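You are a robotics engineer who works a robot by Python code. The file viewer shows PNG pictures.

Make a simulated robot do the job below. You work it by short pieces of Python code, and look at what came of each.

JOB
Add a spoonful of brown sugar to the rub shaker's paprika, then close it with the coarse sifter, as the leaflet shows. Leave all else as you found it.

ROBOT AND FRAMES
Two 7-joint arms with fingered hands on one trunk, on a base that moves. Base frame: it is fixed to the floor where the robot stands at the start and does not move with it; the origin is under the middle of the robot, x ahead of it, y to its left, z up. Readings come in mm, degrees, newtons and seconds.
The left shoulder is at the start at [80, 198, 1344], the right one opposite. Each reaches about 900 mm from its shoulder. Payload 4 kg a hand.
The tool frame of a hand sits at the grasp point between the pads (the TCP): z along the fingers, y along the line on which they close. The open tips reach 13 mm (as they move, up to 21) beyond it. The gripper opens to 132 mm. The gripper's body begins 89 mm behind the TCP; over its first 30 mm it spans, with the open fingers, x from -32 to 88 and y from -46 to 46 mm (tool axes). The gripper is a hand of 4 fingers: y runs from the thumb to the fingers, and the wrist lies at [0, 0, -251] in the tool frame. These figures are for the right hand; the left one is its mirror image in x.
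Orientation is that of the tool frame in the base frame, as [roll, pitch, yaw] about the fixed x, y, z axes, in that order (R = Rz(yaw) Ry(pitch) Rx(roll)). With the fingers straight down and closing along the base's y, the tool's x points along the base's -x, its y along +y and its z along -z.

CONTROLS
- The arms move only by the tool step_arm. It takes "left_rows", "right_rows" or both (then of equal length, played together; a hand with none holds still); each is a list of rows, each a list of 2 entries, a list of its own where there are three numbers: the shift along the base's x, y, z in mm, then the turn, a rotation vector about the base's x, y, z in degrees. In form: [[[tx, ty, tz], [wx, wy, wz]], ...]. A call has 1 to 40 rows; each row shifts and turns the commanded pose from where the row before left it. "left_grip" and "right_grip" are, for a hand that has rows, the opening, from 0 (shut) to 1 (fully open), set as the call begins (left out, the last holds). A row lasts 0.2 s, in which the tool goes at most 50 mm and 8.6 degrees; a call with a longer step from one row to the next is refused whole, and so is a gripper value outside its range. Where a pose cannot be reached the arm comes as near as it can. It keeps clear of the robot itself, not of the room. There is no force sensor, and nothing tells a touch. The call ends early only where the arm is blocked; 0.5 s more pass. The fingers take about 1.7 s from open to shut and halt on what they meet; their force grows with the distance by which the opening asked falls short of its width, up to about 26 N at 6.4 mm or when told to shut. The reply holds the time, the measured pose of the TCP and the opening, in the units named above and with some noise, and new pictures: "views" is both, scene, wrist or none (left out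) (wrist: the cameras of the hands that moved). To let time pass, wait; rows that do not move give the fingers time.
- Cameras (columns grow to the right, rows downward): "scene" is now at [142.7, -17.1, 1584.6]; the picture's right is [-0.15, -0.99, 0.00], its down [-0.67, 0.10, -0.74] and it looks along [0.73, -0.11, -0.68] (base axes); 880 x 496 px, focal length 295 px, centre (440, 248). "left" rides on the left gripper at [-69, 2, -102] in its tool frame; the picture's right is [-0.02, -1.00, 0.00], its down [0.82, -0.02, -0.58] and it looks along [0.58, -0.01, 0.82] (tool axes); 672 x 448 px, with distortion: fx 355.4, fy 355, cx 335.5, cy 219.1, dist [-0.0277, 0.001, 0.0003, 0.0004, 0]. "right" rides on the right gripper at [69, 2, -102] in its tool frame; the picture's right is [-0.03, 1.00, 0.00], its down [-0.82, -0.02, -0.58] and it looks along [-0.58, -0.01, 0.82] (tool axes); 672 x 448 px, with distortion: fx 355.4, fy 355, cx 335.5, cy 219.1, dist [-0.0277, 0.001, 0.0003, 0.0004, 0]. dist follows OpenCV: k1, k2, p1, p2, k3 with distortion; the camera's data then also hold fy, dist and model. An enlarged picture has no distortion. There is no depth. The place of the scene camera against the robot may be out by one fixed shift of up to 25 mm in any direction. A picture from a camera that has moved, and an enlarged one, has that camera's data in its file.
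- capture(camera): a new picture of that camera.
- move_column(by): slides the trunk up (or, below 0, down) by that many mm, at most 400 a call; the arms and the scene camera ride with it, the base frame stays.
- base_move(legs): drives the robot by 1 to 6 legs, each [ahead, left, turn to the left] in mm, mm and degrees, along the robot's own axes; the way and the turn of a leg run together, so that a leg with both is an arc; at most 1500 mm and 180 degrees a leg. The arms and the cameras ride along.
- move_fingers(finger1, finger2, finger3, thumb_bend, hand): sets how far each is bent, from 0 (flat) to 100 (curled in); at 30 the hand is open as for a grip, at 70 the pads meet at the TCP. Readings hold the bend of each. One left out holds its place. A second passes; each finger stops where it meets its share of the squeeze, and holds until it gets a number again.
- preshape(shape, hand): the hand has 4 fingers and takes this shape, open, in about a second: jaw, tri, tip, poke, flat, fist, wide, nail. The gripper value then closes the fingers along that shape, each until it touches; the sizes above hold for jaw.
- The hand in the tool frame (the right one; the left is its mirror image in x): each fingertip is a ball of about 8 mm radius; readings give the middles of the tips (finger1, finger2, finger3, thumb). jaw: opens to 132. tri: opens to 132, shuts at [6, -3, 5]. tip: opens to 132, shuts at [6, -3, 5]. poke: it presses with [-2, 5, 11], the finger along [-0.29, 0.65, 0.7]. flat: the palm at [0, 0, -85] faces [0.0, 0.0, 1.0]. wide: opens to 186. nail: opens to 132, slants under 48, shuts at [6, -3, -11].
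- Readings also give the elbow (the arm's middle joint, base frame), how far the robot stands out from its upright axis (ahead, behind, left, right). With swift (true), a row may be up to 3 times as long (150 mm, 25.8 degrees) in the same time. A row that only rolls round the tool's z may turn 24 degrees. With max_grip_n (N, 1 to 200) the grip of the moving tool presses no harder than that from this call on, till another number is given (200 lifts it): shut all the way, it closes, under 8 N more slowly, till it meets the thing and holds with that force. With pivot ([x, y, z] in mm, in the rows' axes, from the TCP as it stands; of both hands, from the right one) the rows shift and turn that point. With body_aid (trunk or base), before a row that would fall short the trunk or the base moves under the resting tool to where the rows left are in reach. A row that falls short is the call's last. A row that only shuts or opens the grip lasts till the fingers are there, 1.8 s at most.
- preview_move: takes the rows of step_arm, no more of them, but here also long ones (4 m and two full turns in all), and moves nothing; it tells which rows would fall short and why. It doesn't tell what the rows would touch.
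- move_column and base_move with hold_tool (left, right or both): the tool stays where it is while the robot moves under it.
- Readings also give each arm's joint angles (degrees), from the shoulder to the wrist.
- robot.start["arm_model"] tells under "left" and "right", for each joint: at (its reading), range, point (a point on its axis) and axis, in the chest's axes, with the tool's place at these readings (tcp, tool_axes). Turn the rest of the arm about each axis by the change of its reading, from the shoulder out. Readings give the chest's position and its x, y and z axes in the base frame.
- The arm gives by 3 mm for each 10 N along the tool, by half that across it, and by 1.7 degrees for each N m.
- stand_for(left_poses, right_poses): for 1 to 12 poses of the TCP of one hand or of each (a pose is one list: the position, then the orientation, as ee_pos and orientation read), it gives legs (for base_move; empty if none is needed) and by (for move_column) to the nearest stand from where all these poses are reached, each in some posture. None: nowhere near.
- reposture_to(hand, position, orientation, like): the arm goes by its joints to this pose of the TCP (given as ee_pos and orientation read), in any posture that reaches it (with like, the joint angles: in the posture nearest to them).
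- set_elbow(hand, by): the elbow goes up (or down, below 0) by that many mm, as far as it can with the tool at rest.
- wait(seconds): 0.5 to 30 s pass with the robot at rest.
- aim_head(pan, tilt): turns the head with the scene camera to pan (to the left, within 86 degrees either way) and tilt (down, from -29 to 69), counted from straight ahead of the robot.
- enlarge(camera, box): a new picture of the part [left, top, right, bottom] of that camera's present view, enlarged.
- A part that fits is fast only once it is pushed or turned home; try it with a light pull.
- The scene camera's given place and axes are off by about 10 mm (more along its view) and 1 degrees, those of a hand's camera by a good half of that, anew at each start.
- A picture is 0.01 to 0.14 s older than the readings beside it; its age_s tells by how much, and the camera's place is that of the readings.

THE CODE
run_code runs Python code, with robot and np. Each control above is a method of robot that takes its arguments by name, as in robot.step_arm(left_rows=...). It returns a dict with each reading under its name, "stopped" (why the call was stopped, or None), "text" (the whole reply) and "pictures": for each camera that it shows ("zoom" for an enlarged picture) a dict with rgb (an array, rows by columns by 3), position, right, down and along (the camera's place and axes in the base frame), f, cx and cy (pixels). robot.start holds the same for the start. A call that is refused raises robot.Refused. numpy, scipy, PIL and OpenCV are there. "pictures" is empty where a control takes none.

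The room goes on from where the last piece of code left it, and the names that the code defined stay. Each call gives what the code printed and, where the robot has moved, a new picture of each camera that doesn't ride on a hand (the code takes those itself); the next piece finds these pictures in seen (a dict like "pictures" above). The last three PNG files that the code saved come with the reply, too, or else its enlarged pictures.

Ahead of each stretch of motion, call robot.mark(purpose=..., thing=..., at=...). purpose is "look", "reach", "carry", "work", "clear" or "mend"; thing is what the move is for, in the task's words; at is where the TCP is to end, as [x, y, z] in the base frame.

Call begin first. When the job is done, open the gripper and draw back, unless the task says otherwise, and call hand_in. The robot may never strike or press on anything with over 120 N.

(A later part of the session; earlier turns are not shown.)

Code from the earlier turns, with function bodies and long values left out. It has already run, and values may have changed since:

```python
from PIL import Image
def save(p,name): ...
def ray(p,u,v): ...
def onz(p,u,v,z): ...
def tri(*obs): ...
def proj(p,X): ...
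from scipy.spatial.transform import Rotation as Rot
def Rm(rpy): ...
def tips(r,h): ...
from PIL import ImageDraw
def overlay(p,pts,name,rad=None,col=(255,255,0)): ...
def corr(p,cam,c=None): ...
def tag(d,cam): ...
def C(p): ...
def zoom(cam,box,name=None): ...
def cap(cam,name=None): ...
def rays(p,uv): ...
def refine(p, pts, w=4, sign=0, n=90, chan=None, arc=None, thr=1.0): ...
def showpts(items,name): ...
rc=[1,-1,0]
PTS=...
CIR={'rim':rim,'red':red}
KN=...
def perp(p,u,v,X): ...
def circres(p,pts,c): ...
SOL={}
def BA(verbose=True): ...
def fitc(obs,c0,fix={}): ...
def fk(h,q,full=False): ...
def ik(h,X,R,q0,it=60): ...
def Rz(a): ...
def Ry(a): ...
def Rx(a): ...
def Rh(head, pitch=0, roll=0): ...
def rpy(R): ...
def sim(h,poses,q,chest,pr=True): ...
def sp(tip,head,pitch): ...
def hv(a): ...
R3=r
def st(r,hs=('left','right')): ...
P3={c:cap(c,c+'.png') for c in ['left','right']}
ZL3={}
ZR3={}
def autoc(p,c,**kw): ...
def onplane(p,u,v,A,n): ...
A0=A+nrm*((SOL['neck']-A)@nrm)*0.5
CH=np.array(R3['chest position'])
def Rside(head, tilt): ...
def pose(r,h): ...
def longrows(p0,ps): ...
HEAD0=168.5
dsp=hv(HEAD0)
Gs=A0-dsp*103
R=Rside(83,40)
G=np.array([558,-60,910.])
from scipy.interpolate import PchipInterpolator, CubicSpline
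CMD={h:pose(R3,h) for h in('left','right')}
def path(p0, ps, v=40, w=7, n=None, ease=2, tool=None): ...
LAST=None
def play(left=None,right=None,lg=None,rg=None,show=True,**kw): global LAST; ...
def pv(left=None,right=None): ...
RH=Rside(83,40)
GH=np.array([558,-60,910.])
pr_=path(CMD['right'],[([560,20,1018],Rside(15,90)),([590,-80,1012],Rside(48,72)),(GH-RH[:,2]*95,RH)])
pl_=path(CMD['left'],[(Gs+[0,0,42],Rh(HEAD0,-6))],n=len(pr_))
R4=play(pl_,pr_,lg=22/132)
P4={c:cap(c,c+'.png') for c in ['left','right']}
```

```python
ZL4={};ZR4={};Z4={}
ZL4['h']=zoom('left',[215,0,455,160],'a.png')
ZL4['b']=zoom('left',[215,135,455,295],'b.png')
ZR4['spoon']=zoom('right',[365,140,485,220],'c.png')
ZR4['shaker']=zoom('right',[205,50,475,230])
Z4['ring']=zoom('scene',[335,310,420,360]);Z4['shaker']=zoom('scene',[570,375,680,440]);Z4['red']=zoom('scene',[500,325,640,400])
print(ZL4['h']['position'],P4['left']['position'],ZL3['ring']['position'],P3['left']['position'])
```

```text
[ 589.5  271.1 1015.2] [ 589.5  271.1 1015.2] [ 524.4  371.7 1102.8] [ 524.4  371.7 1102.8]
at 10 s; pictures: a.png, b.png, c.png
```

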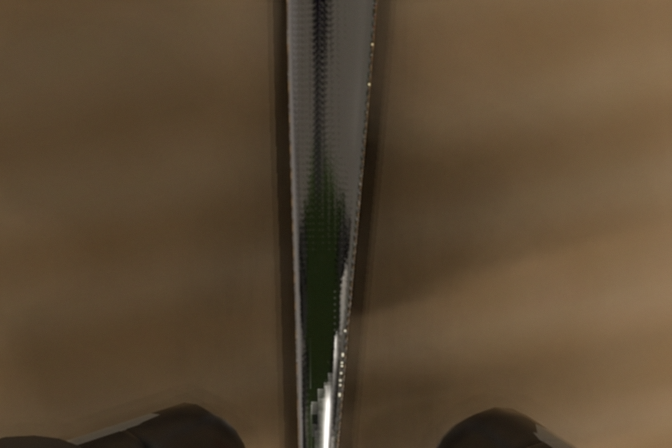

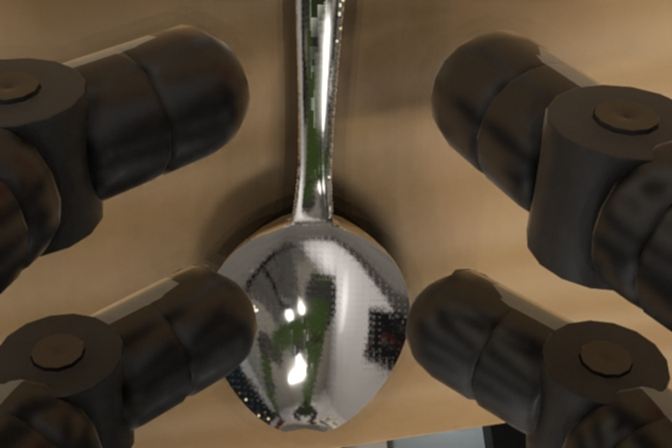

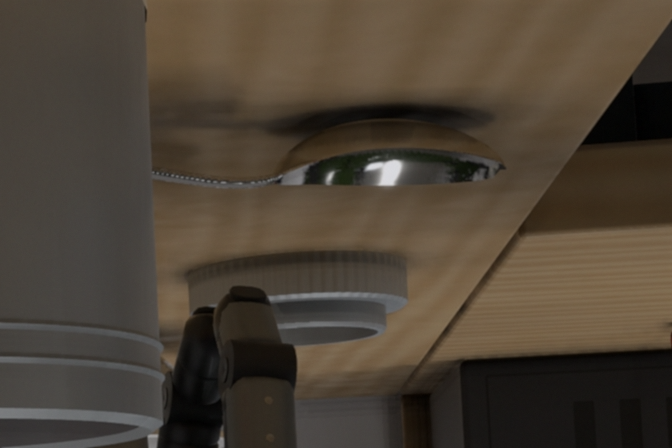

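```python
X,R=pose(R4,'left')
nom=lambda x,y:X+R@np.array([x,y,5.])
KN+=[(ZL4['b'],183,93,nom(-18,19),.6),(ZL4['b'],498,97,nom(-18,-19),.6),(ZL4['b'],201,322,nom(18,19),.6),(ZL4['b'],465,325,nom(18,-19),.6)]
PTS['neck']+=[(ZL4['b'],313,222),(ZR4['spoon'],281,179)];PTS['stip']+=[(ZL4['b'],303,430),(ZR4['spoon'],505,166)]
m1=autoc(Z4['ring'],SOL['ring'],sign=1,w=6);m2=autoc(Z4['shaker'],SOL['rim'],sign=1,w=6);m3=autoc(Z4['red'],SOL['red'],sign=-1,chan=rc,w=6)
CIR['ring'].append(m1);CIR['rim'].append(m2);CIR['red'].append(m3)
BA()
def circ(c,n=60):
    t=np.linspace(0,2*np.pi,n,endpoint=False);return np.stack([c[0]+c[3]*np.cos(t),c[1]+c[3]*np.sin(t),0*t+c[2]],1)
rm=SOL['rim']
showpts([m1,m2,m3,(ZR4['shaker'],proj(C(ZR4['shaker']),np.vstack([circ([rm[0],rm[1],rm[2],38]),circ([rm[0],rm[1],861.5,38])])))],'a.png')
A=SOL['stip']
hp=[onz(C(ZL4['h']),331,5,865.5),onz(C(ZL4['h']),325,220,869),onz(C(ZL4['h']),321,400,875),onz(C(ZL4['b']),316,130,879),SOL['neck'],A]
hp=np.array(hp);print(hp)
k=np.polyfit(hp[:,0],hp[:,1],1);print(k,np.degrees(np.arctan(k[0])),hp[:,1]-np.polyval(k,hp[:,0]))
HEAD0=180+np.degrees(np.arctan(k[0]));dsp=hv(HEAD0);nrm=hv(HEAD0+90);A0=np.array([A[0],np.polyval(k,A[0]),A[2]])
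for uv in [(650,222),(635,248),(615,277),(590,305),(560,338),(525,378),(490,418)]:
    X=onplane(ZR3['spoon'],*uv,A0,nrm);print(uv,X,round((X-A0)@dsp,1))
for uv in [(155,174),(190,180),(225,184),(260,183),(281,179),(505,166),(290,152),(330,128),(385,119),(440,125),(480,143)]:
    X=onplane(ZR4['spoon'],*uv,A0,nrm);print('side',uv,X,round((X-A0)@dsp,1))
for v,a,b,z in[(5,287,376,865.5),(220,293,357,869),(400,298,343,875)]:
    X=onz(C(ZL4['h']),a,v,z);print('w',(X-A0)@dsp,(X-onz(C(ZL4['h']),b,v,z))@nrm)
```

```text
TR [528.5 -17.8 910.2] [np.float64(1.3), np.float64(0.4), np.float64(0.6), np.float64(0.9)]
TL [525.8  35.6 910.4] [np.float64(0.4), np.float64(0.3), np.float64(0.5), np.float64(0.3), np.float64(0.7)]
BL [524.9  35.5 881.8] [np.float64(0.3), np.float64(0.8), np.float64(0.7), np.float64(0.5), np.float64(0.2)]
BR [527.7 -17.6 882.1] [np.float64(1.1), np.float64(1.2), np.float64(0.6), np.float64(0.9)]
knob [570.4 163.3 875.6] [np.float64(0.6), np.float64(1.0), np.float64(0.8), np.float64(0.1), np.float64(0.2), np.float64(0.7), np.float64(0.8)]
fineknob [727.4 822.9 873.9] [np.float64(0.3), np.float64(1.3), np.float64(0.4), np.float64(0.6)]
leafBL [616.6 639.  867. ] [np.float64(0.3), np.float64(0.6), np.float64(0.3), np.float64(0.0)]
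leafBR [658.6 222.9 863.1] [np.float64(0.5), np.float64(0.3), np.float64(0.1)]
neck [476.7 294.8 876.5] [np.float64(0.4), np.float64(0.5), np.float64(0.2), np.float64(0.5), np.float64(2.0)]
stip [413.8 307.2 874. ] [np.float64(0.2), np.float64(2.9), np.float64(2.9), np.float64(0.8)]
rim [554.6  10.6 965.7  34.9] [np.float64(0.07), np.float64(0.13), np.float64(0.09), np.float64(0.31), np.float64(0.12), np.float64(0.06)]
red [569.8 163.2 866.1  38. ] [np.float64(0.11), np.float64(0.11), np.float64(0.1), np.float64(0.12), np.float64(0.17), np.float64(0.09), np.float64(0.13)]
bowl [549.8 769.7 915.2  83.9] [np.float64(0.22), np.float64(0.2), np.float64(0.16), np.float64(0.21), np.float64(0.14)]
ring [449.  561.1 888.9  30.9] [np.float64(0.07), np.float64(0.12), np.float64(0.06), np.float64(0.1), np.float64(0.09)]
cap [711.5  36.  875.7  37.8] [np.float64(0.16), np.float64(0.13), np.float64(0.15), np.float64(0.37), np.float64(0.1)]
known [[0.8, 1.1], [2.0, 2.0], [0.8, 1.7], [0.3, 2.3], [0.0, -0.4], [-0.8, 0.7], [-1.1, 0.7], [-1.7, -1.6], [0.0, 1.1], [-0.4, 2.6], [-1.9, 2.6], [-1.3, 2.6], [-0.1, -0.4], [0.3, -0.5], [-0.1, -0.2], [-0.5, -0.4]]
{'scene': [-0.09, 0.53, -0.08, 4.14, -1.56, -4.96, 1.37, 3.46, 11.99], 'left': [0.3, -0.2, 0.31, 1.71, -1.44, -3.68], 'right': [-0.21, -0.51, 0.92, 8.75, 1.49, -0.07]}
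sd [0.04 0.04 0.03 1.21 5.08 5.16 0.82 1.21 7.26 0.34 0.24 0.24 0.7  0.96 0.89 0.09 0.12 0.09 0.81 0.64 0.94] [1.2 0.7 1.7]
[[569.25 274.52 865.5 ]
 [542.82 280.37 869.  ]
 [516.74 285.95 875.  ]
 [499.07 290.11 879.  ]
 [476.66 294.82 876.52]
 [413.75 307.24 873.97]]
[ -0.21 394.97] -11.913818939818237 [-0.35 -0.08  0.01  0.44  0.42 -0.43]
(650, 222) [477.84 294.15 877.62] -65.5
(635, 248) [483.55 292.95 878.4 ] -71.3
(615, 277) [490.35 291.52 878.5 ] -78.3
(590, 305) [497.65 289.98 877.18] -85.7
(560, 338) [506.75 288.05 875.41] -95.1
(525, 378) [518.36 285.6  873.49] -106.9
(490, 418) [530.81 282.98 871.43] -119.6
side (155, 174) [508.9  287.6  874.23] -97.2
side (190, 180) [499.48 289.59 876.08] -87.6
side (225, 184) [490.02 291.59 877.37] -77.9
side (260, 183) [480.47 293.6  877.28] -68.2
side (281, 179) [474.69 294.82 876.28] -62.3
side (505, 166) [412.86 307.86 873.84] 0.9
side (290, 152) [471.86 295.42 868.81] -59.4
side (330, 128) [460.56 297.8  862.3 ] -47.8
side (385, 119) [445.3  301.02 860.04] -32.2
side (440, 125) [430.21 304.2  862.  ] -16.8
side (480, 143) [419.42 306.48 867.25] -5.8
w -158.829865757584 -11.904846866439895
w -131.79469490311266 -9.549873981740193
w -105.15010579744344 -7.31117731734442
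at 10 s; pictures: a.png
```

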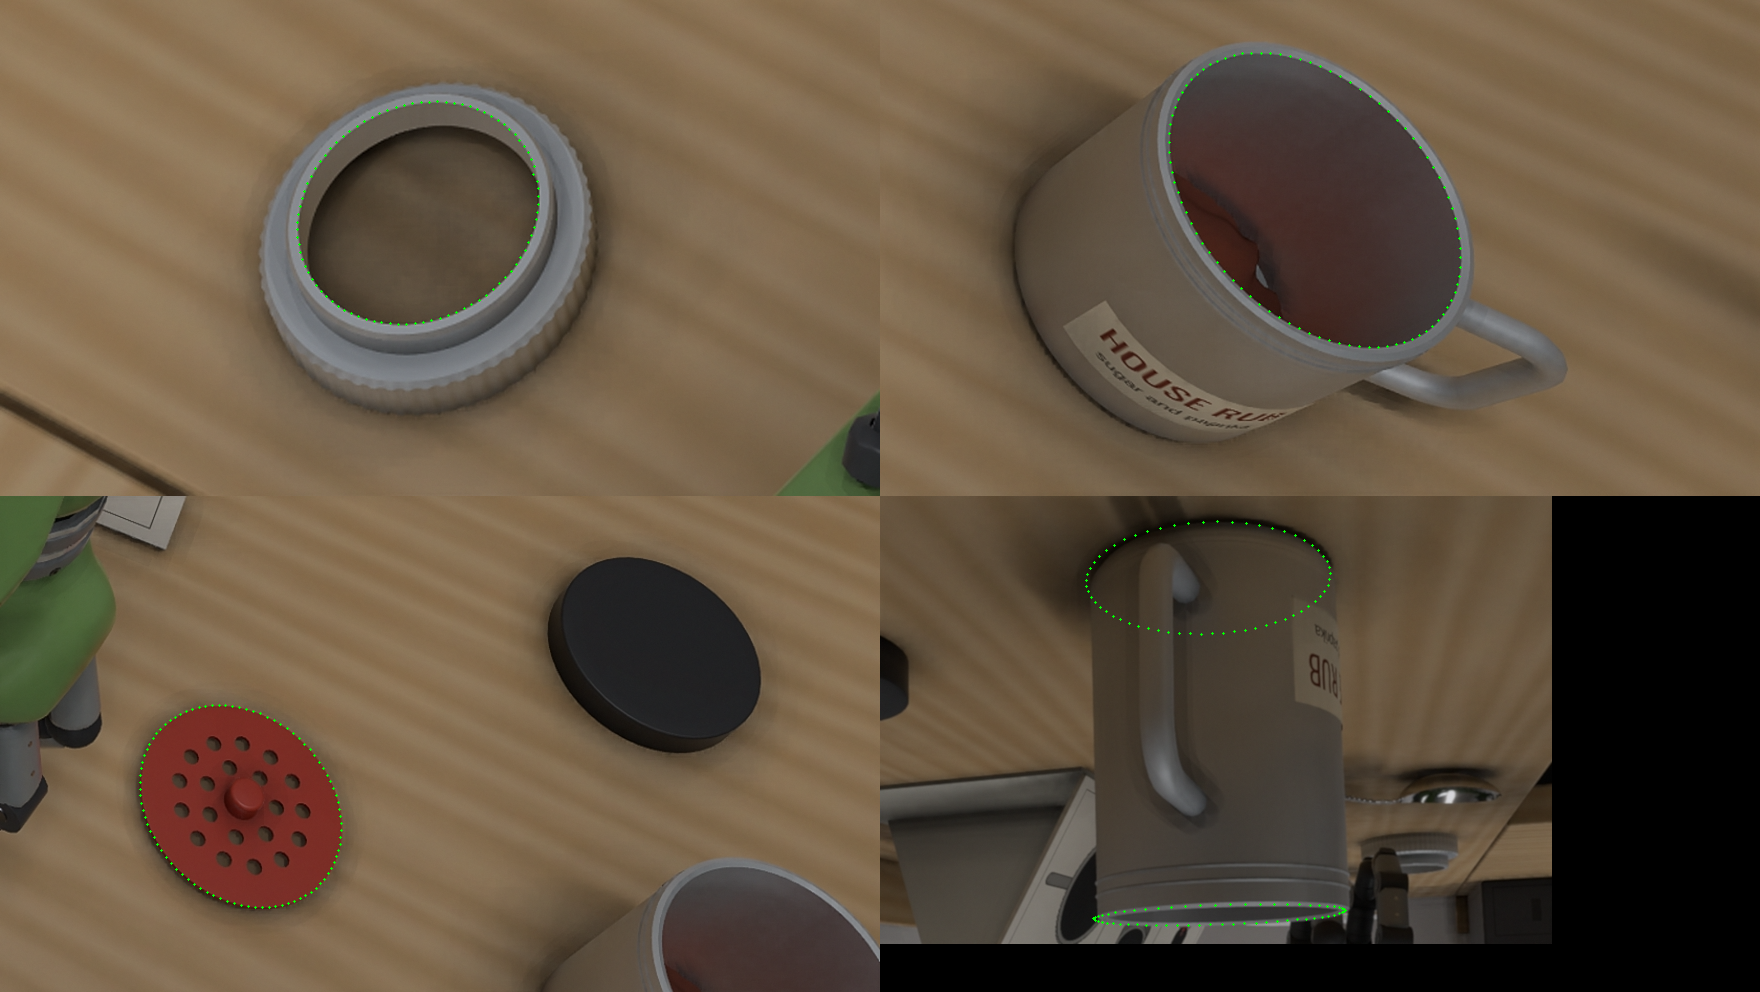

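```python
def rebase(r,hs=('left','right')):
    for h in hs: CMD[h]=pose(r,h)
rebase(R4)
RG=Rh(HEAD0,-9)
Gs=A0-dsp*100;Gs[2]=872.8;Gs=Gs-RG[:,2]*5
print(Gs)
robot.mark(purpose='reach',thing='spoon',at=list(map(float,Gs)))
R5=play(path(CMD['left'],[(Gs+[0,0,18],RG),(Gs,RG)],v=14))
print(tips(R5,'left'),R5['left_fingertips'])
ZL5=zoom('left',[185,90,485,290],'a.png');ZR5=zoom('right',[365,140,485,220],'b.png')
```

```text
[512.36 286.87 877.74]
left rows 6 err [0.8 0.5 0.9] [ 0.2 -0.   0.1]
t 11.4 stopped None chest [106.6, 196.6, 1355.3]
left [513.2, 287.4, 878.6] [179.8, -9.0, 168.2] w 21.9 jaw q [-17.7, -23.6, 69.3, 54.1, 127.1, 139.5, -137.7] bend [64.0, 64.0, 64.0, 64.0]
[[533.56 302.78 871.45]
 [499.28 310.14 877.01]
 [490.98 273.47 876.87]
 [525.85 265.47 871.31]] [[-17.7, 19.2, 4.5], [17.8, 19.4, 4.5], [18.4, -18.2, 4.6], [-17.8, -18.9, 4.5]]
at 11 s; pictures: scene, a.png, b.png
```

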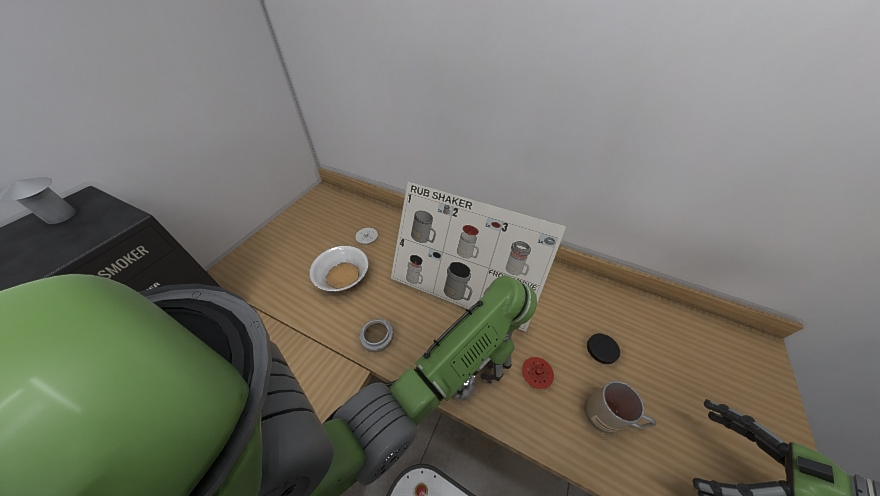

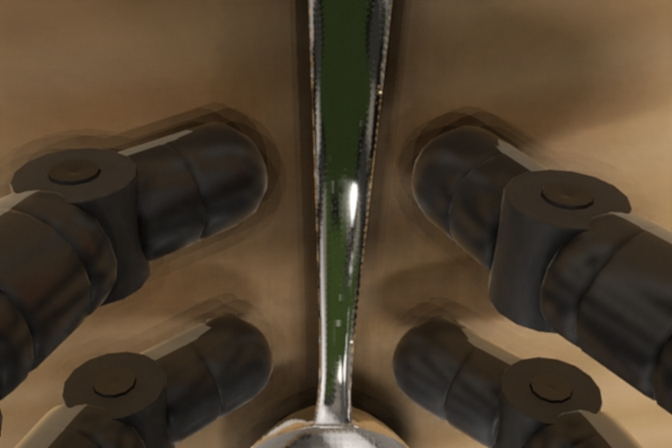

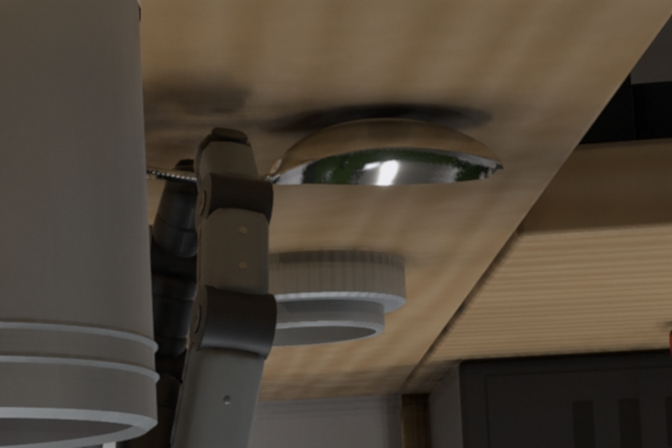

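```python
X,R=CMD['left']
robot.mark(purpose='reach',thing='spoon',at=list(map(float,X)))
R6=play([(X+[-.1,-.6,-.5],R)],lg=0)
print(R6['left_fingertips'])
ZL6=zoom('left',[185,90,485,290],'a.png');ZR6=zoom('right',[365,140,485,220],'b.png');P6=cap('left','c.png')
```

```text
left rows 1 err [2.8 0.3 1. ] [ 0.2 -0.1 -0.1]
t 12.7 stopped None chest [106.6, 196.4, 1355.3]
left [515.1, 286.6, 878.2] [179.8, -8.9, 168.0] w 1.6 jaw q [-17.8, -23.7, 69.3, 54.3, 127.2, 139.4, -137.6] bend [68.0, 70.0, 70.0, 70.0]
[[-18.4, 11.1, 5.1], [18.0, 9.4, 4.5], [18.4, -6.7, 5.6], [-18.8, -8.2, 6.2]]
at 13 s; pictures: scene, a.png, b.png, c.png
```

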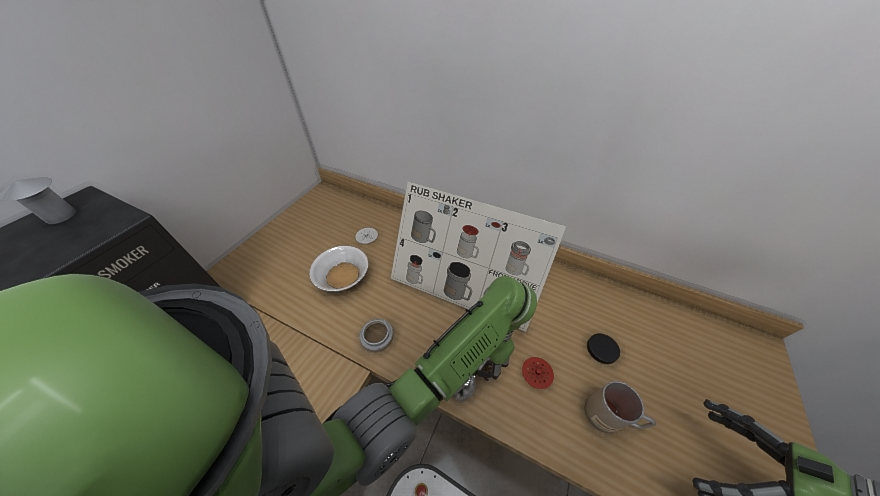

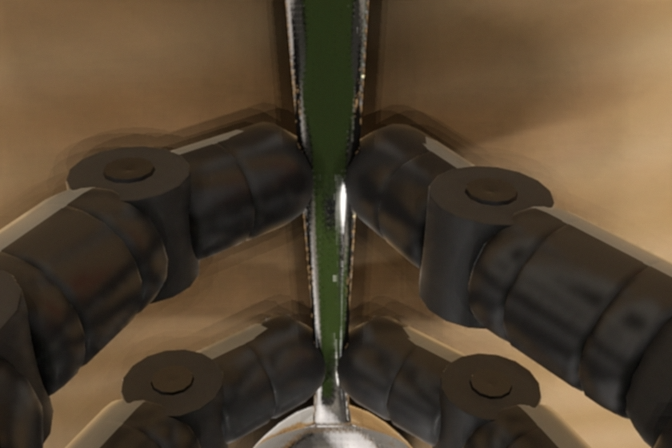

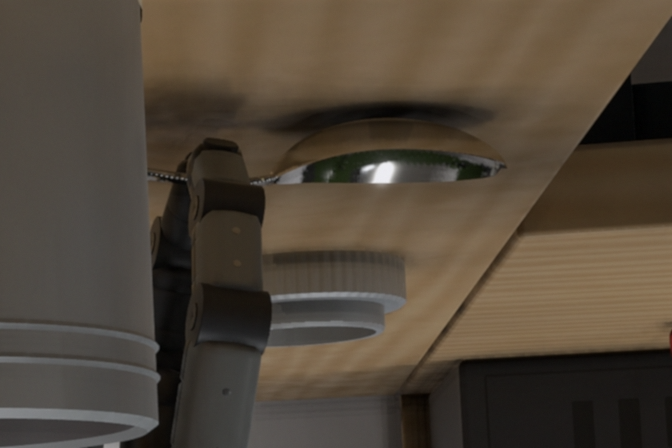

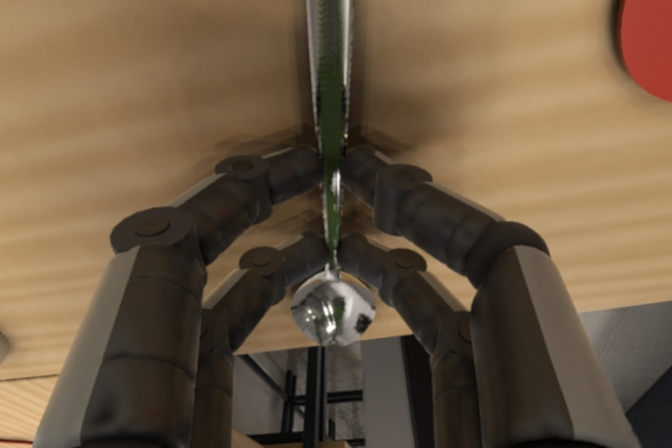

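```python
rebase(R6,['left']);X6,Q6=CMD['left']
robot.mark(purpose='carry',thing='spoon',at=list(map(float,X6+[0,10,60])))
R7=play(path(CMD['left'],[(X6+[0,0,20],Q6),(X6+[0,10,60],Q6)],v=14))
print(R7['left_fingertips'])
ZL7=zoom('left',[185,90,485,290],'a.png');ZR7=zoom('right',[365,160,485,240],'b.png');P7=cap('left','c.png')
```

```text
left rows 7 err [-1.8 -1.7 -0.1] [-0.  -0.   0.1]
t 14.4 stopped None chest [106.8, 196.6, 1355.3]
left [513.3, 294.9, 938.1] [179.8, -8.9, 168.1] w 0.7 jaw q [-16.4, -29.0, 84.3, 49.6, 118.6, 150.2, -147.3] bend [72.0, 72.0, 73.0, 72.0]
[[-17.8, 6.5, 2.9], [17.8, 3.6, 2.7], [17.7, -3.1, 2.4], [-18.5, -4.3, 3.2]]
at 15 s; pictures: scene, a.png, b.png, c.png
```

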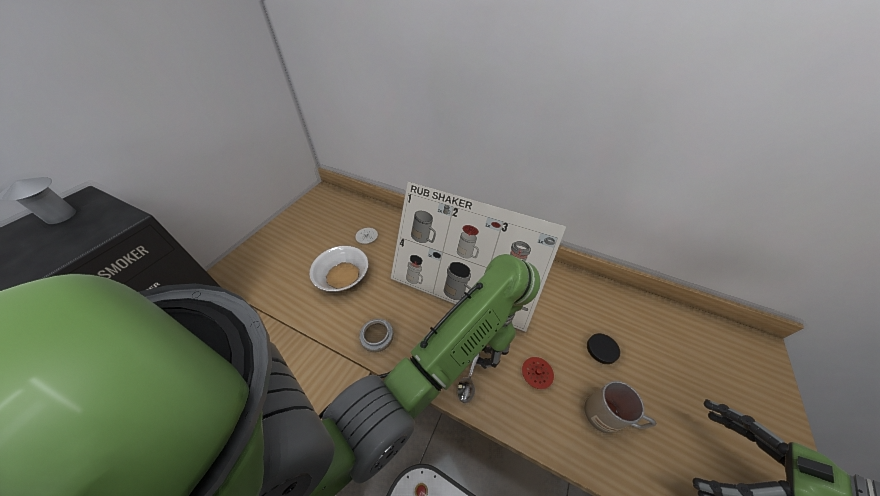

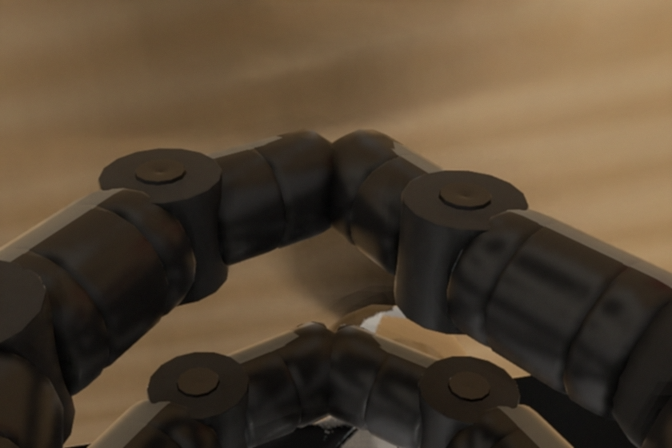

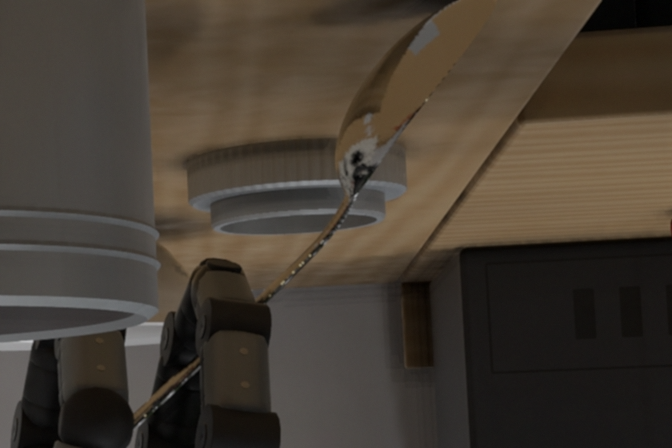

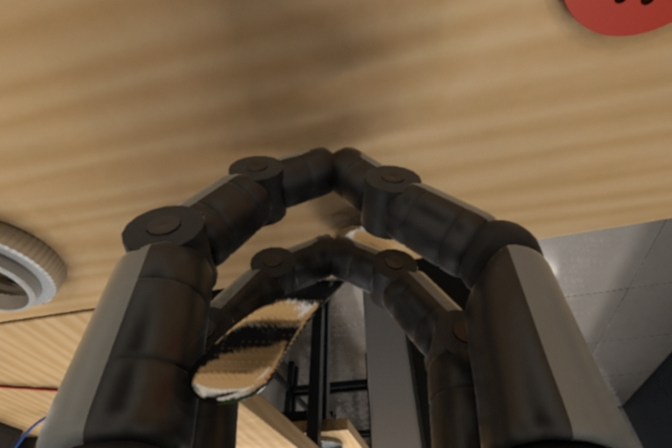

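```python
ZR7=zoom('right',[325,125,505,245],'a.png');Z7=zoom('scene',[430,335,550,410],'b.png');ZL7=zoom('left',[170,200,440,410],'c.png')
```

```text
at 15 s; pictures: a.png, b.png, c.png
```

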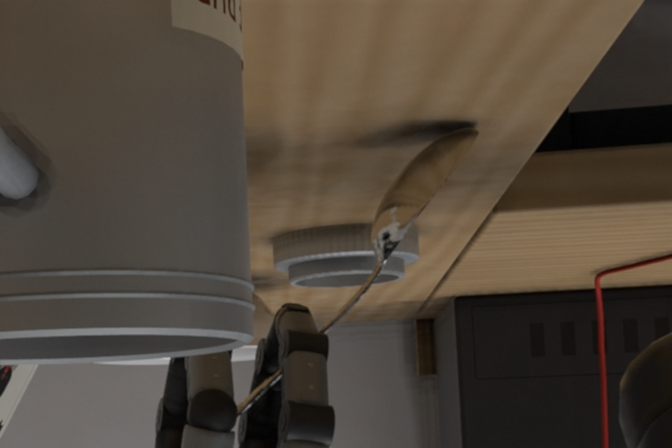

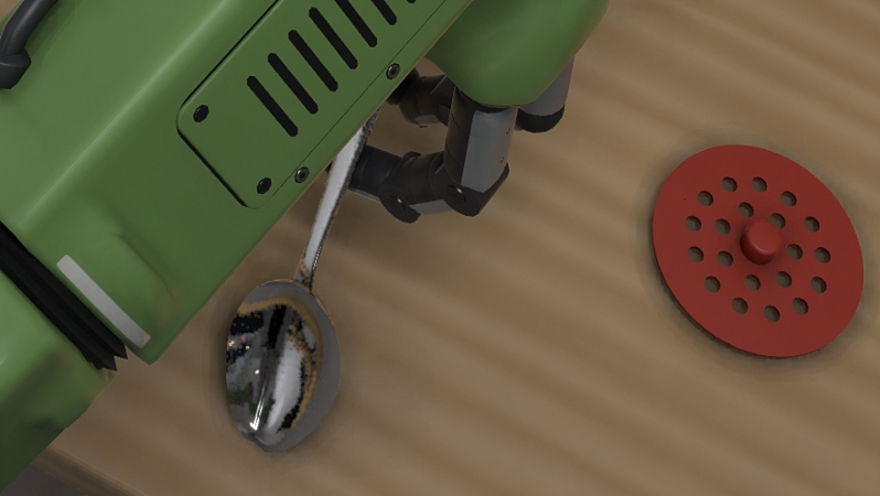

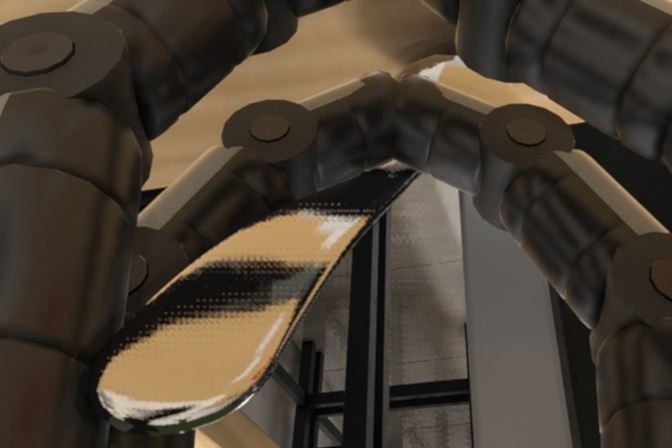

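```python
def crop_over(p,pts,box,rad=8,k=4,extra=None):
    a=(255*(p['rgb']/255.)**0.65).astype(np.uint8)
    im=Image.fromarray(a).crop(box).resize(((box[2]-box[0])*k,(box[3]-box[1])*k),Image.BICUBIC);d=ImageDraw.Draw(im);q=C(p)
    for X in pts:
        u,v=(proj(q,X)[0]+.5-box[:2])*k;rr=rad*q['f']/((X-q['position'])@q['along'])*k
        d.ellipse([u-rr,v-rr,u+rr,v+rr],outline=(255,255,0));d.ellipse([u-2,v-2,u+2,v+2],fill=(255,255,0))
    if extra is not None:
        for u,v in (proj(q,extra)+.5-box[:2])*k: d.ellipse([u-2,v-2,u+2,v+2],fill=(0,255,0))
    return np.array(im)
bx=np.array([135,100,315,230])
ex=np.array([[*(A0+dsp*s)[:2],z] for s,z in[(-68,877.3),(-78,877.4),(-88,876),(-97,874.2)]])
Image.fromarray(np.hstack([crop_over(ZR5,tips(R5,'left')[1:3],bx,extra=ex),crop_over(ZR6,tips(R6,'left')[1:3],bx,extra=ex)])).save('a.png')
bx=np.array([165,100,505,270])
Image.fromarray(np.vstack([crop_over(ZL5,tips(R5,'left'),bx,k=3),crop_over(ZL6,tips(R6,'left'),bx,k=3)])).save('b.png')
```

```text
at 15 s; pictures: a.png, b.png
```

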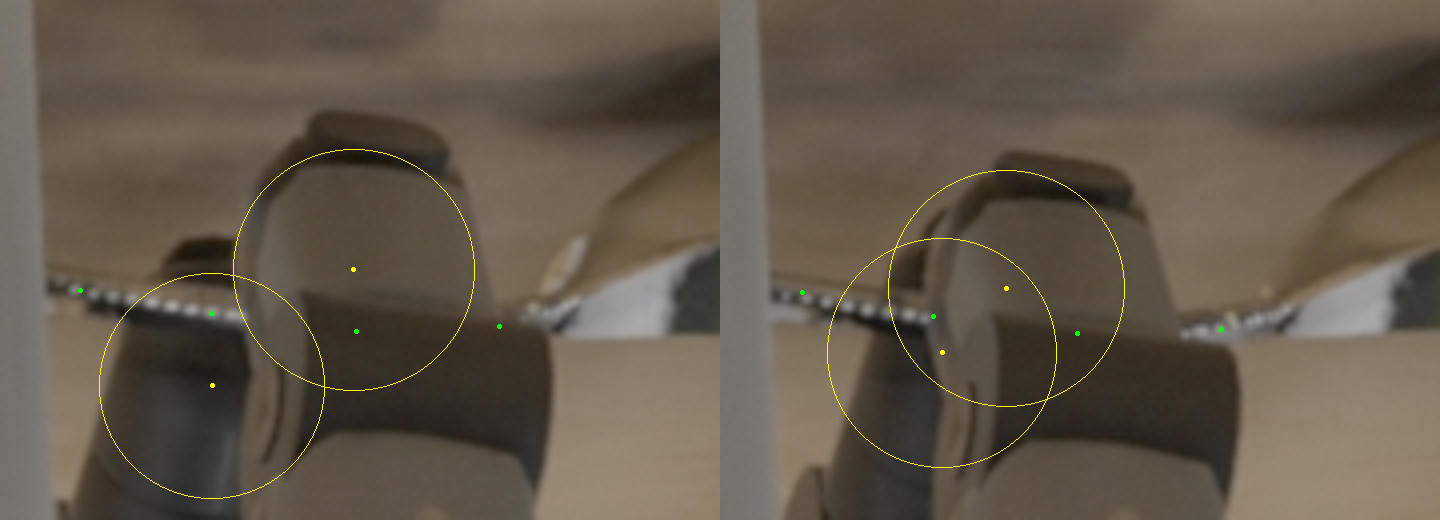

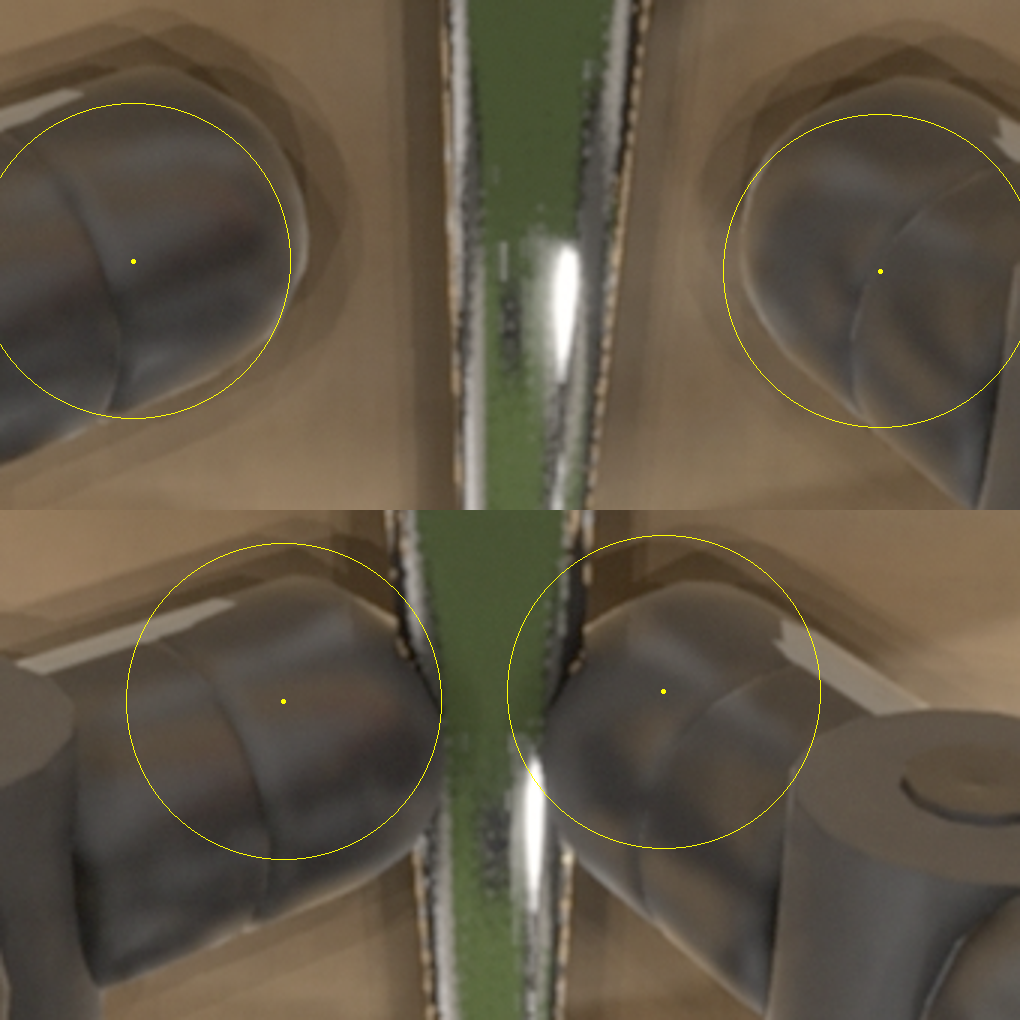

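```python
tp=tri((C(ZR7),477,131),(C(Z7),268,450));nk=tri((C(ZR7),386,252),(C(Z7),303,281));print(tp,nk)
print(tips(R7,'left'))
d_=tp[0]-nk[0];print(np.degrees(np.arctan2(d_[1],d_[0])),np.linalg.norm(d_))
fm=tips(R7,'left')[1:3].mean(0);d_=tp[0]-fm;print(np.degrees(np.arctan2(d_[1],d_[0])),d_,np.linalg.norm(d_+[0,0,-8]))
print('edge',onz(C(Z7),100,485,861.5),onz(C(ZR7),560,120,861.5))
```

```text
(array([419.09, 288.47, 863.48]), [0.4, 0.4]) (array([457.99, 298.97, 909.88]), [2.7, 2.7])
[[531.41 297.74 932.5 ]
 [496.43 302.14 938.2 ]
 [495.19 295.56 938.46]
 [529.81 287.04 932.06]]
-164.89682858514598 61.45247086242021
-172.29731100364305 [-76.72 -10.38 -74.85] 113.38987591947955
edge [381.49 333.69 861.5 ] [387.07 286.55 861.5 ]
at 15 s; pictures: none, as the robot has not moved
```

```python
rebase(R7,['left'])
T=np.array([419,288.5,0])-dsp*(111+17);T[2]=882
robot.mark(purpose='mend',thing='spoon',at=list(map(float,T)))
R8=play(path(CMD['left'],[([532,277,912],Q6),(T,Q6)],v=10))
P8=cap('left','a.png');ZR8=zoom('right',[325,125,505,245],'b.png')
```

```text
left rows 10 err [ 1.4  2.9 -2.1] [ 0.1  0.1 -0. ]
t 16.9 stopped None chest [106.1, 197.0, 1360.0]
left [545.6, 265.0, 879.9] [179.7, -9.0, 168.0] w 0.7 jaw q [-19.4, -14.2, 66.4, 46.0, 129.5, 136.5, -133.9] bend [72.0, 72.0, 73.0, 72.0]
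at 17 s; pictures: scene, a.png, b.png
```

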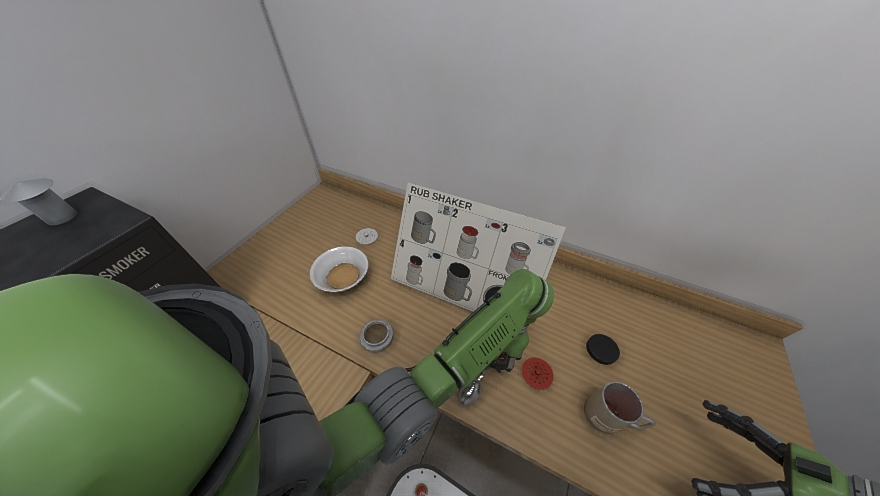

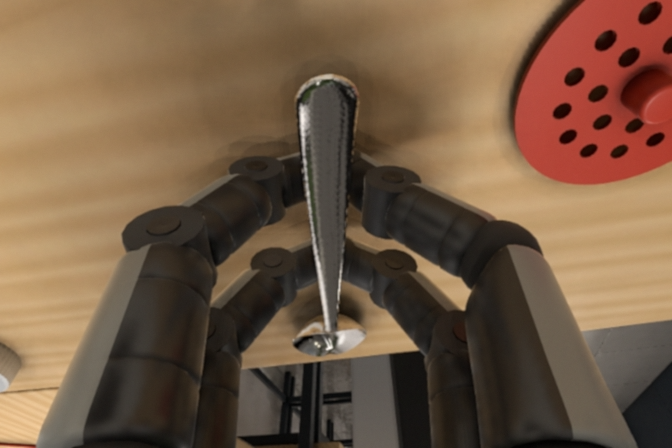

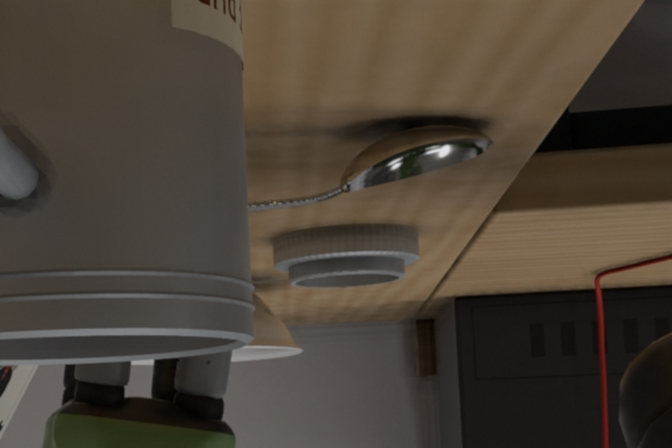

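```python
rebase(R8,['left']);X,Q=CMD['left']
robot.mark(purpose='mend',thing='spoon',at=list(map(float,X+[-10,2,42])))
h0=(X+[0,0,1.5],Q)
R9=play([h0]*3+path(h0,[(X+[-10,2,42],Rh(HEAD0,-6))],v=18),lg=36/132)
P9a=cap('left','a.png')
R9=robot.preshape(shape='nail',hand='left');st(R9,['left']);print(R9['left_fingertips'])
P9=cap('left','b.png');ZR9=zoom('right',[325,125,505,245],'c.png')
```

```text
left rows 8 err [-0.7 -2.  -0.4] [-0.2  0.1  0. ]
t 18.8 stopped None chest [106.0, 197.0, 1360.0]
left [534.9, 265.0, 921.5] [-179.8, -6.1, 168.1] w 35.6 jaw q [-19.7, -22.1, 76.0, 50.1, 125.6, 142.0, -137.4] bend [59.0, 59.0, 59.0, 59.0]
t 19.7 stopped None chest [106.0, 197.0, 1360.0]
left [535.1, 264.9, 921.6] [-179.8, -6.2, 168.1] w 124.9 nail q [-19.8, -22.0, 76.0, 50.0, 125.6, 142.0, -137.5] bend [30.0, 30.0, 31.0, 32.0]
[[-18.1, 72.8, 6.1], [18.4, 72.6, 5.6], [17.9, -72.6, 6.4], [-18.4, -72.9, 5.0]]
at 20 s; pictures: scene, a.png, b.png, c.png
```

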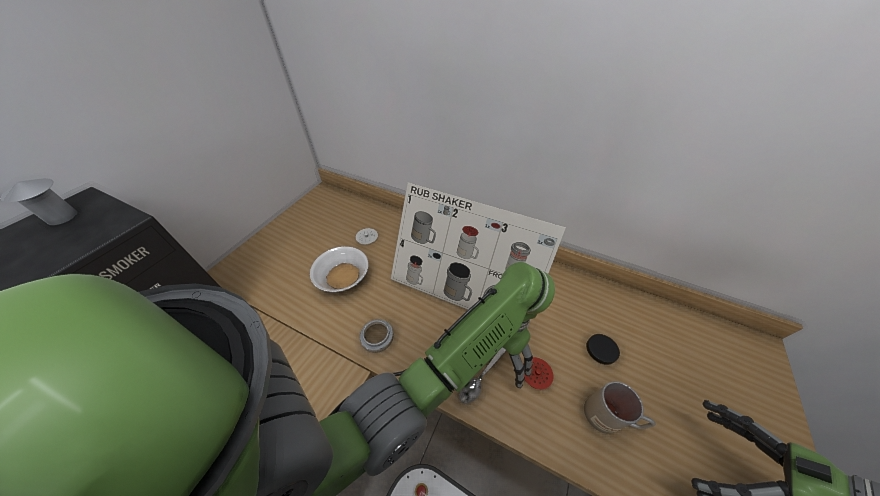

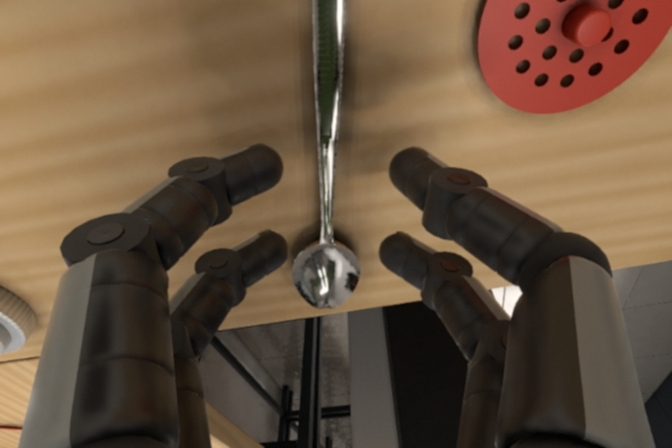

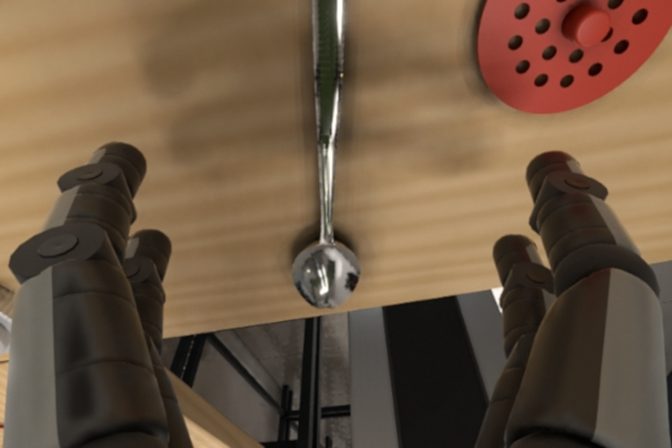

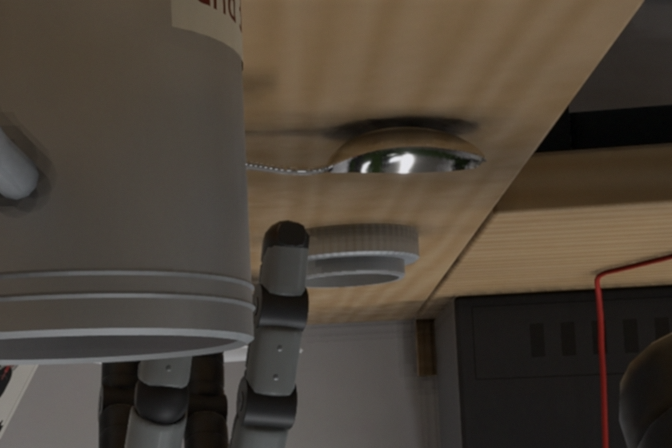

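```python
rebase(R9,['left'])
pl=C(P9)
hp=np.array([onz(pl,329,5,864.5),onz(pl,329,80,867),onz(pl,327,160,872),onz(pl,326,243,876.5),onz(pl,325,309,874)]);print(hp)
k=np.polyfit(hp[:,0],hp[:,1],1);print(np.degrees(np.arctan(k[0])),hp[:,1]-np.polyval(k,hp[:,0]))
HEAD1=180+np.degrees(np.arctan(k[0]));ds1=hv(HEAD1);n1_=hv(HEAD1+90);A1=np.array([hp[-1,0],np.polyval(k,hp[-1,0]),874])
print(onplane(ZR9,486,160,A1,n1_),onplane(ZR9,331,169,A1,n1_))
T=A1-ds1*125;T[2]=905
robot.mark(purpose='mend',thing='spoon',at=list(map(float,T)))
R10=play(path(CMD['left'],[(T,Rh(HEAD1,-6))],n=8),lg=22/132)
print(R10['left_fingertips'])
P10=cap('left','a.png');ZL10=zoom('left',[185,110,485,310],'b.png')
```

```text
[[591.41 255.45 864.5 ]
 [564.83 260.76 867.  ]
 [530.05 268.66 872.  ]
 [480.57 279.33 876.5 ]
 [415.88 293.54 874.  ]]
-12.291087747409893 [ 0.21 -0.27  0.05 -0.06  0.06]
[414.82 293.71 874.13] [477.4  280.08 876.71]
left rows 8 err [-0.8  1.   2.2] [ 0.3 -0.4 -0. ]
t 21.9 stopped None chest [106.0, 197.0, 1360.0]
left [537.2, 267.9, 907.2] [179.6, -5.7, 167.7] w 26.9 nail q [-19.5, -21.0, 72.7, 50.8, 127.4, 138.8, -135.9] bend [68.0, 69.0, 68.0, 52.0]
[[-17.7, 20.6, -9.8], [17.7, 19.1, -10.5], [17.8, -19.3, -9.8], [-18.0, -21.6, -10.3]]
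at 22 s; pictures: scene, a.png, b.png
```

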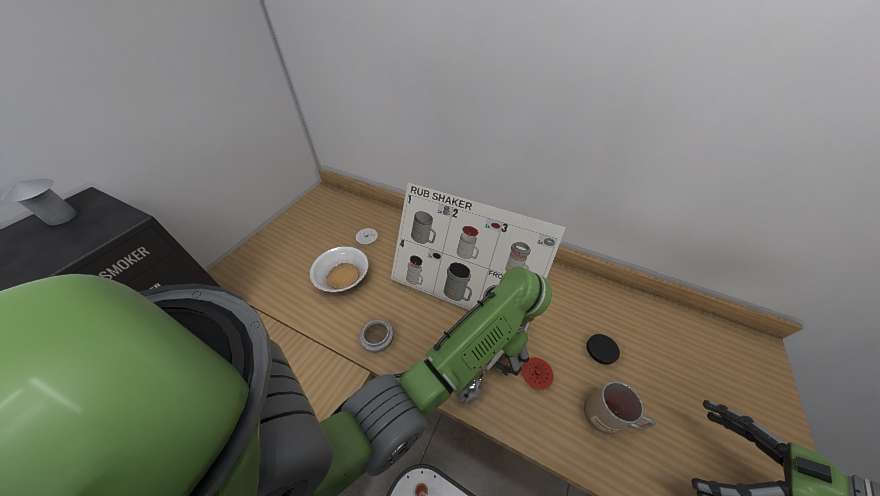

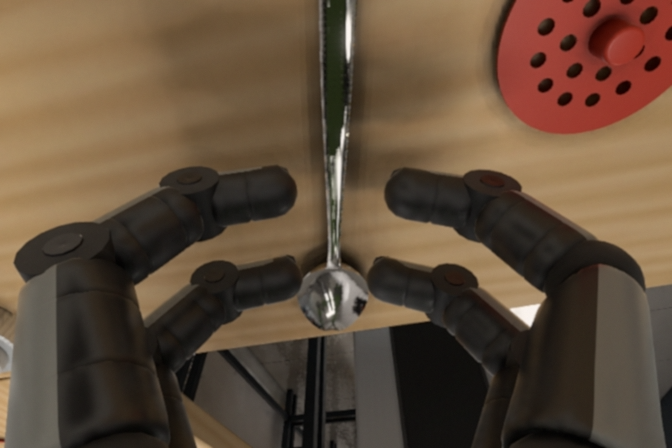

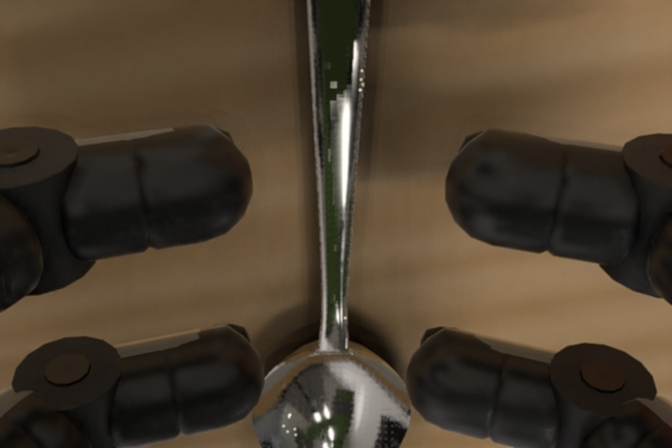

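```python
RG=Rh(HEAD1,-6)
Gs=A1-ds1*151;Gs[2]=862.3
X,Q=pose(R10,'left');print(CMD['left'][0],X)
CMD['left']=((CMD['left'][0]+X)/2,CMD['left'][1])
robot.mark(purpose='mend',thing='spoon',at=list(map(float,Gs)))
R11=play(path(CMD['left'],[(Gs+[0,0,14],RG),(Gs,RG)],v=12,ease=3))
print(R11['left_fingertips'],tips(R11,'left'))
ZL11=zoom('left',[185,110,485,310],'b.png');P11=cap('left','a.png')
```

```text
[538.02 266.87 905.  ] [537.2 267.9 907.2]
left rows 8 err [-1.3  1.1 -0.3] [ 0.3 -0.2 -0. ]
t 23.8 stopped None chest [106.3, 196.9, 1360.0]
left [562.1, 262.4, 862.0] [179.7, -5.9, 167.7] w 21.3 nail q [-19.2, -11.0, 60.4, 47.8, 134.1, 129.0, -129.6] bend [69.0, 69.0, 69.0, 53.0]
[[-17.7, 18.3, -11.2], [17.6, 18.5, -11.0], [17.9, -19.3, -10.6], [-17.7, -18.7, -11.1]] [[584.32 276.22 871.42]
 [550.04 283.91 874.85]
 [541.63 247.05 874.28]
 [576.41 240.08 871.12]]
at 24 s; pictures: scene, b.png, a.png
```

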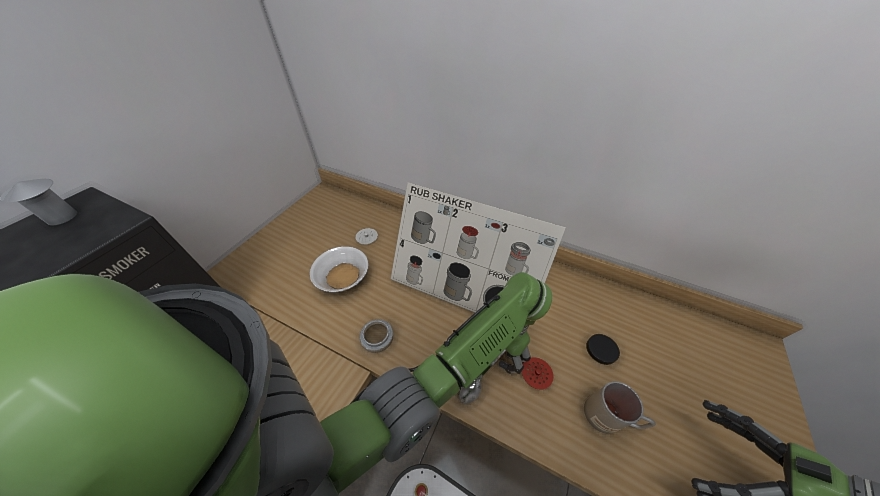

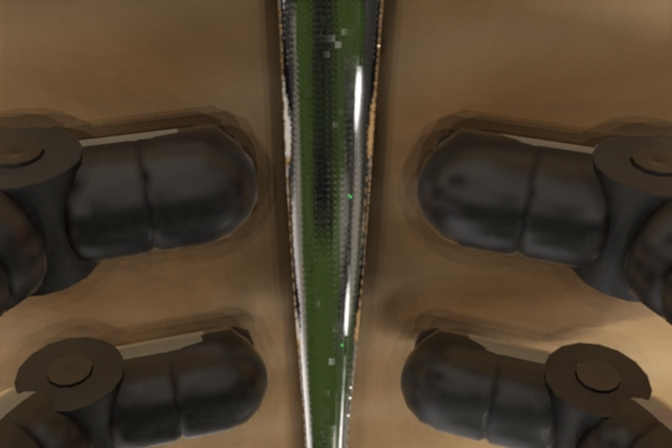

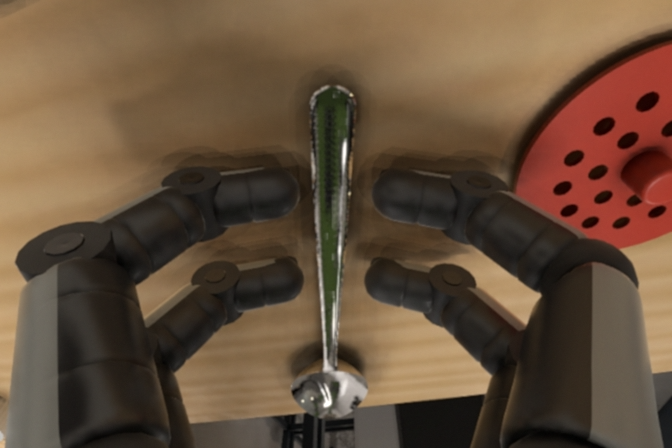

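```python
X,Q=CMD['left'];T=X+[0.2,0.9,-1.0]
robot.mark(purpose='mend',thing='spoon',at=list(map(float,T)))
R12=play([(T,Q)]*8,lg=0,max_grip_n=7)
print(R12['left_fingertips'])
ZL12=zoom('left',[185,110,485,310],'b.png');P12=cap('left','a.png');ZR12=zoom('right',[365,140,485,220],'c.png')
```

```text
left rows 8 err [ 0.4  1.  -1. ] [ 0.3 -0.2 -0. ]
t 25.5 stopped None chest [106.1, 197.0, 1360.0]
left [564.0, 263.2, 860.3] [179.7, -5.9, 167.7] w 6.2 nail q [-19.1, -10.9, 60.1, 47.7, 134.3, 128.7, -129.5] bend [73.0, 73.0, 74.0, 58.0]
[[-17.0, 10.4, -10.7], [18.2, 11.6, -10.4], [17.4, -10.4, -10.9], [-18.8, -12.7, -11.4]]
at 26 s; pictures: scene, b.png, a.png, c.png
```

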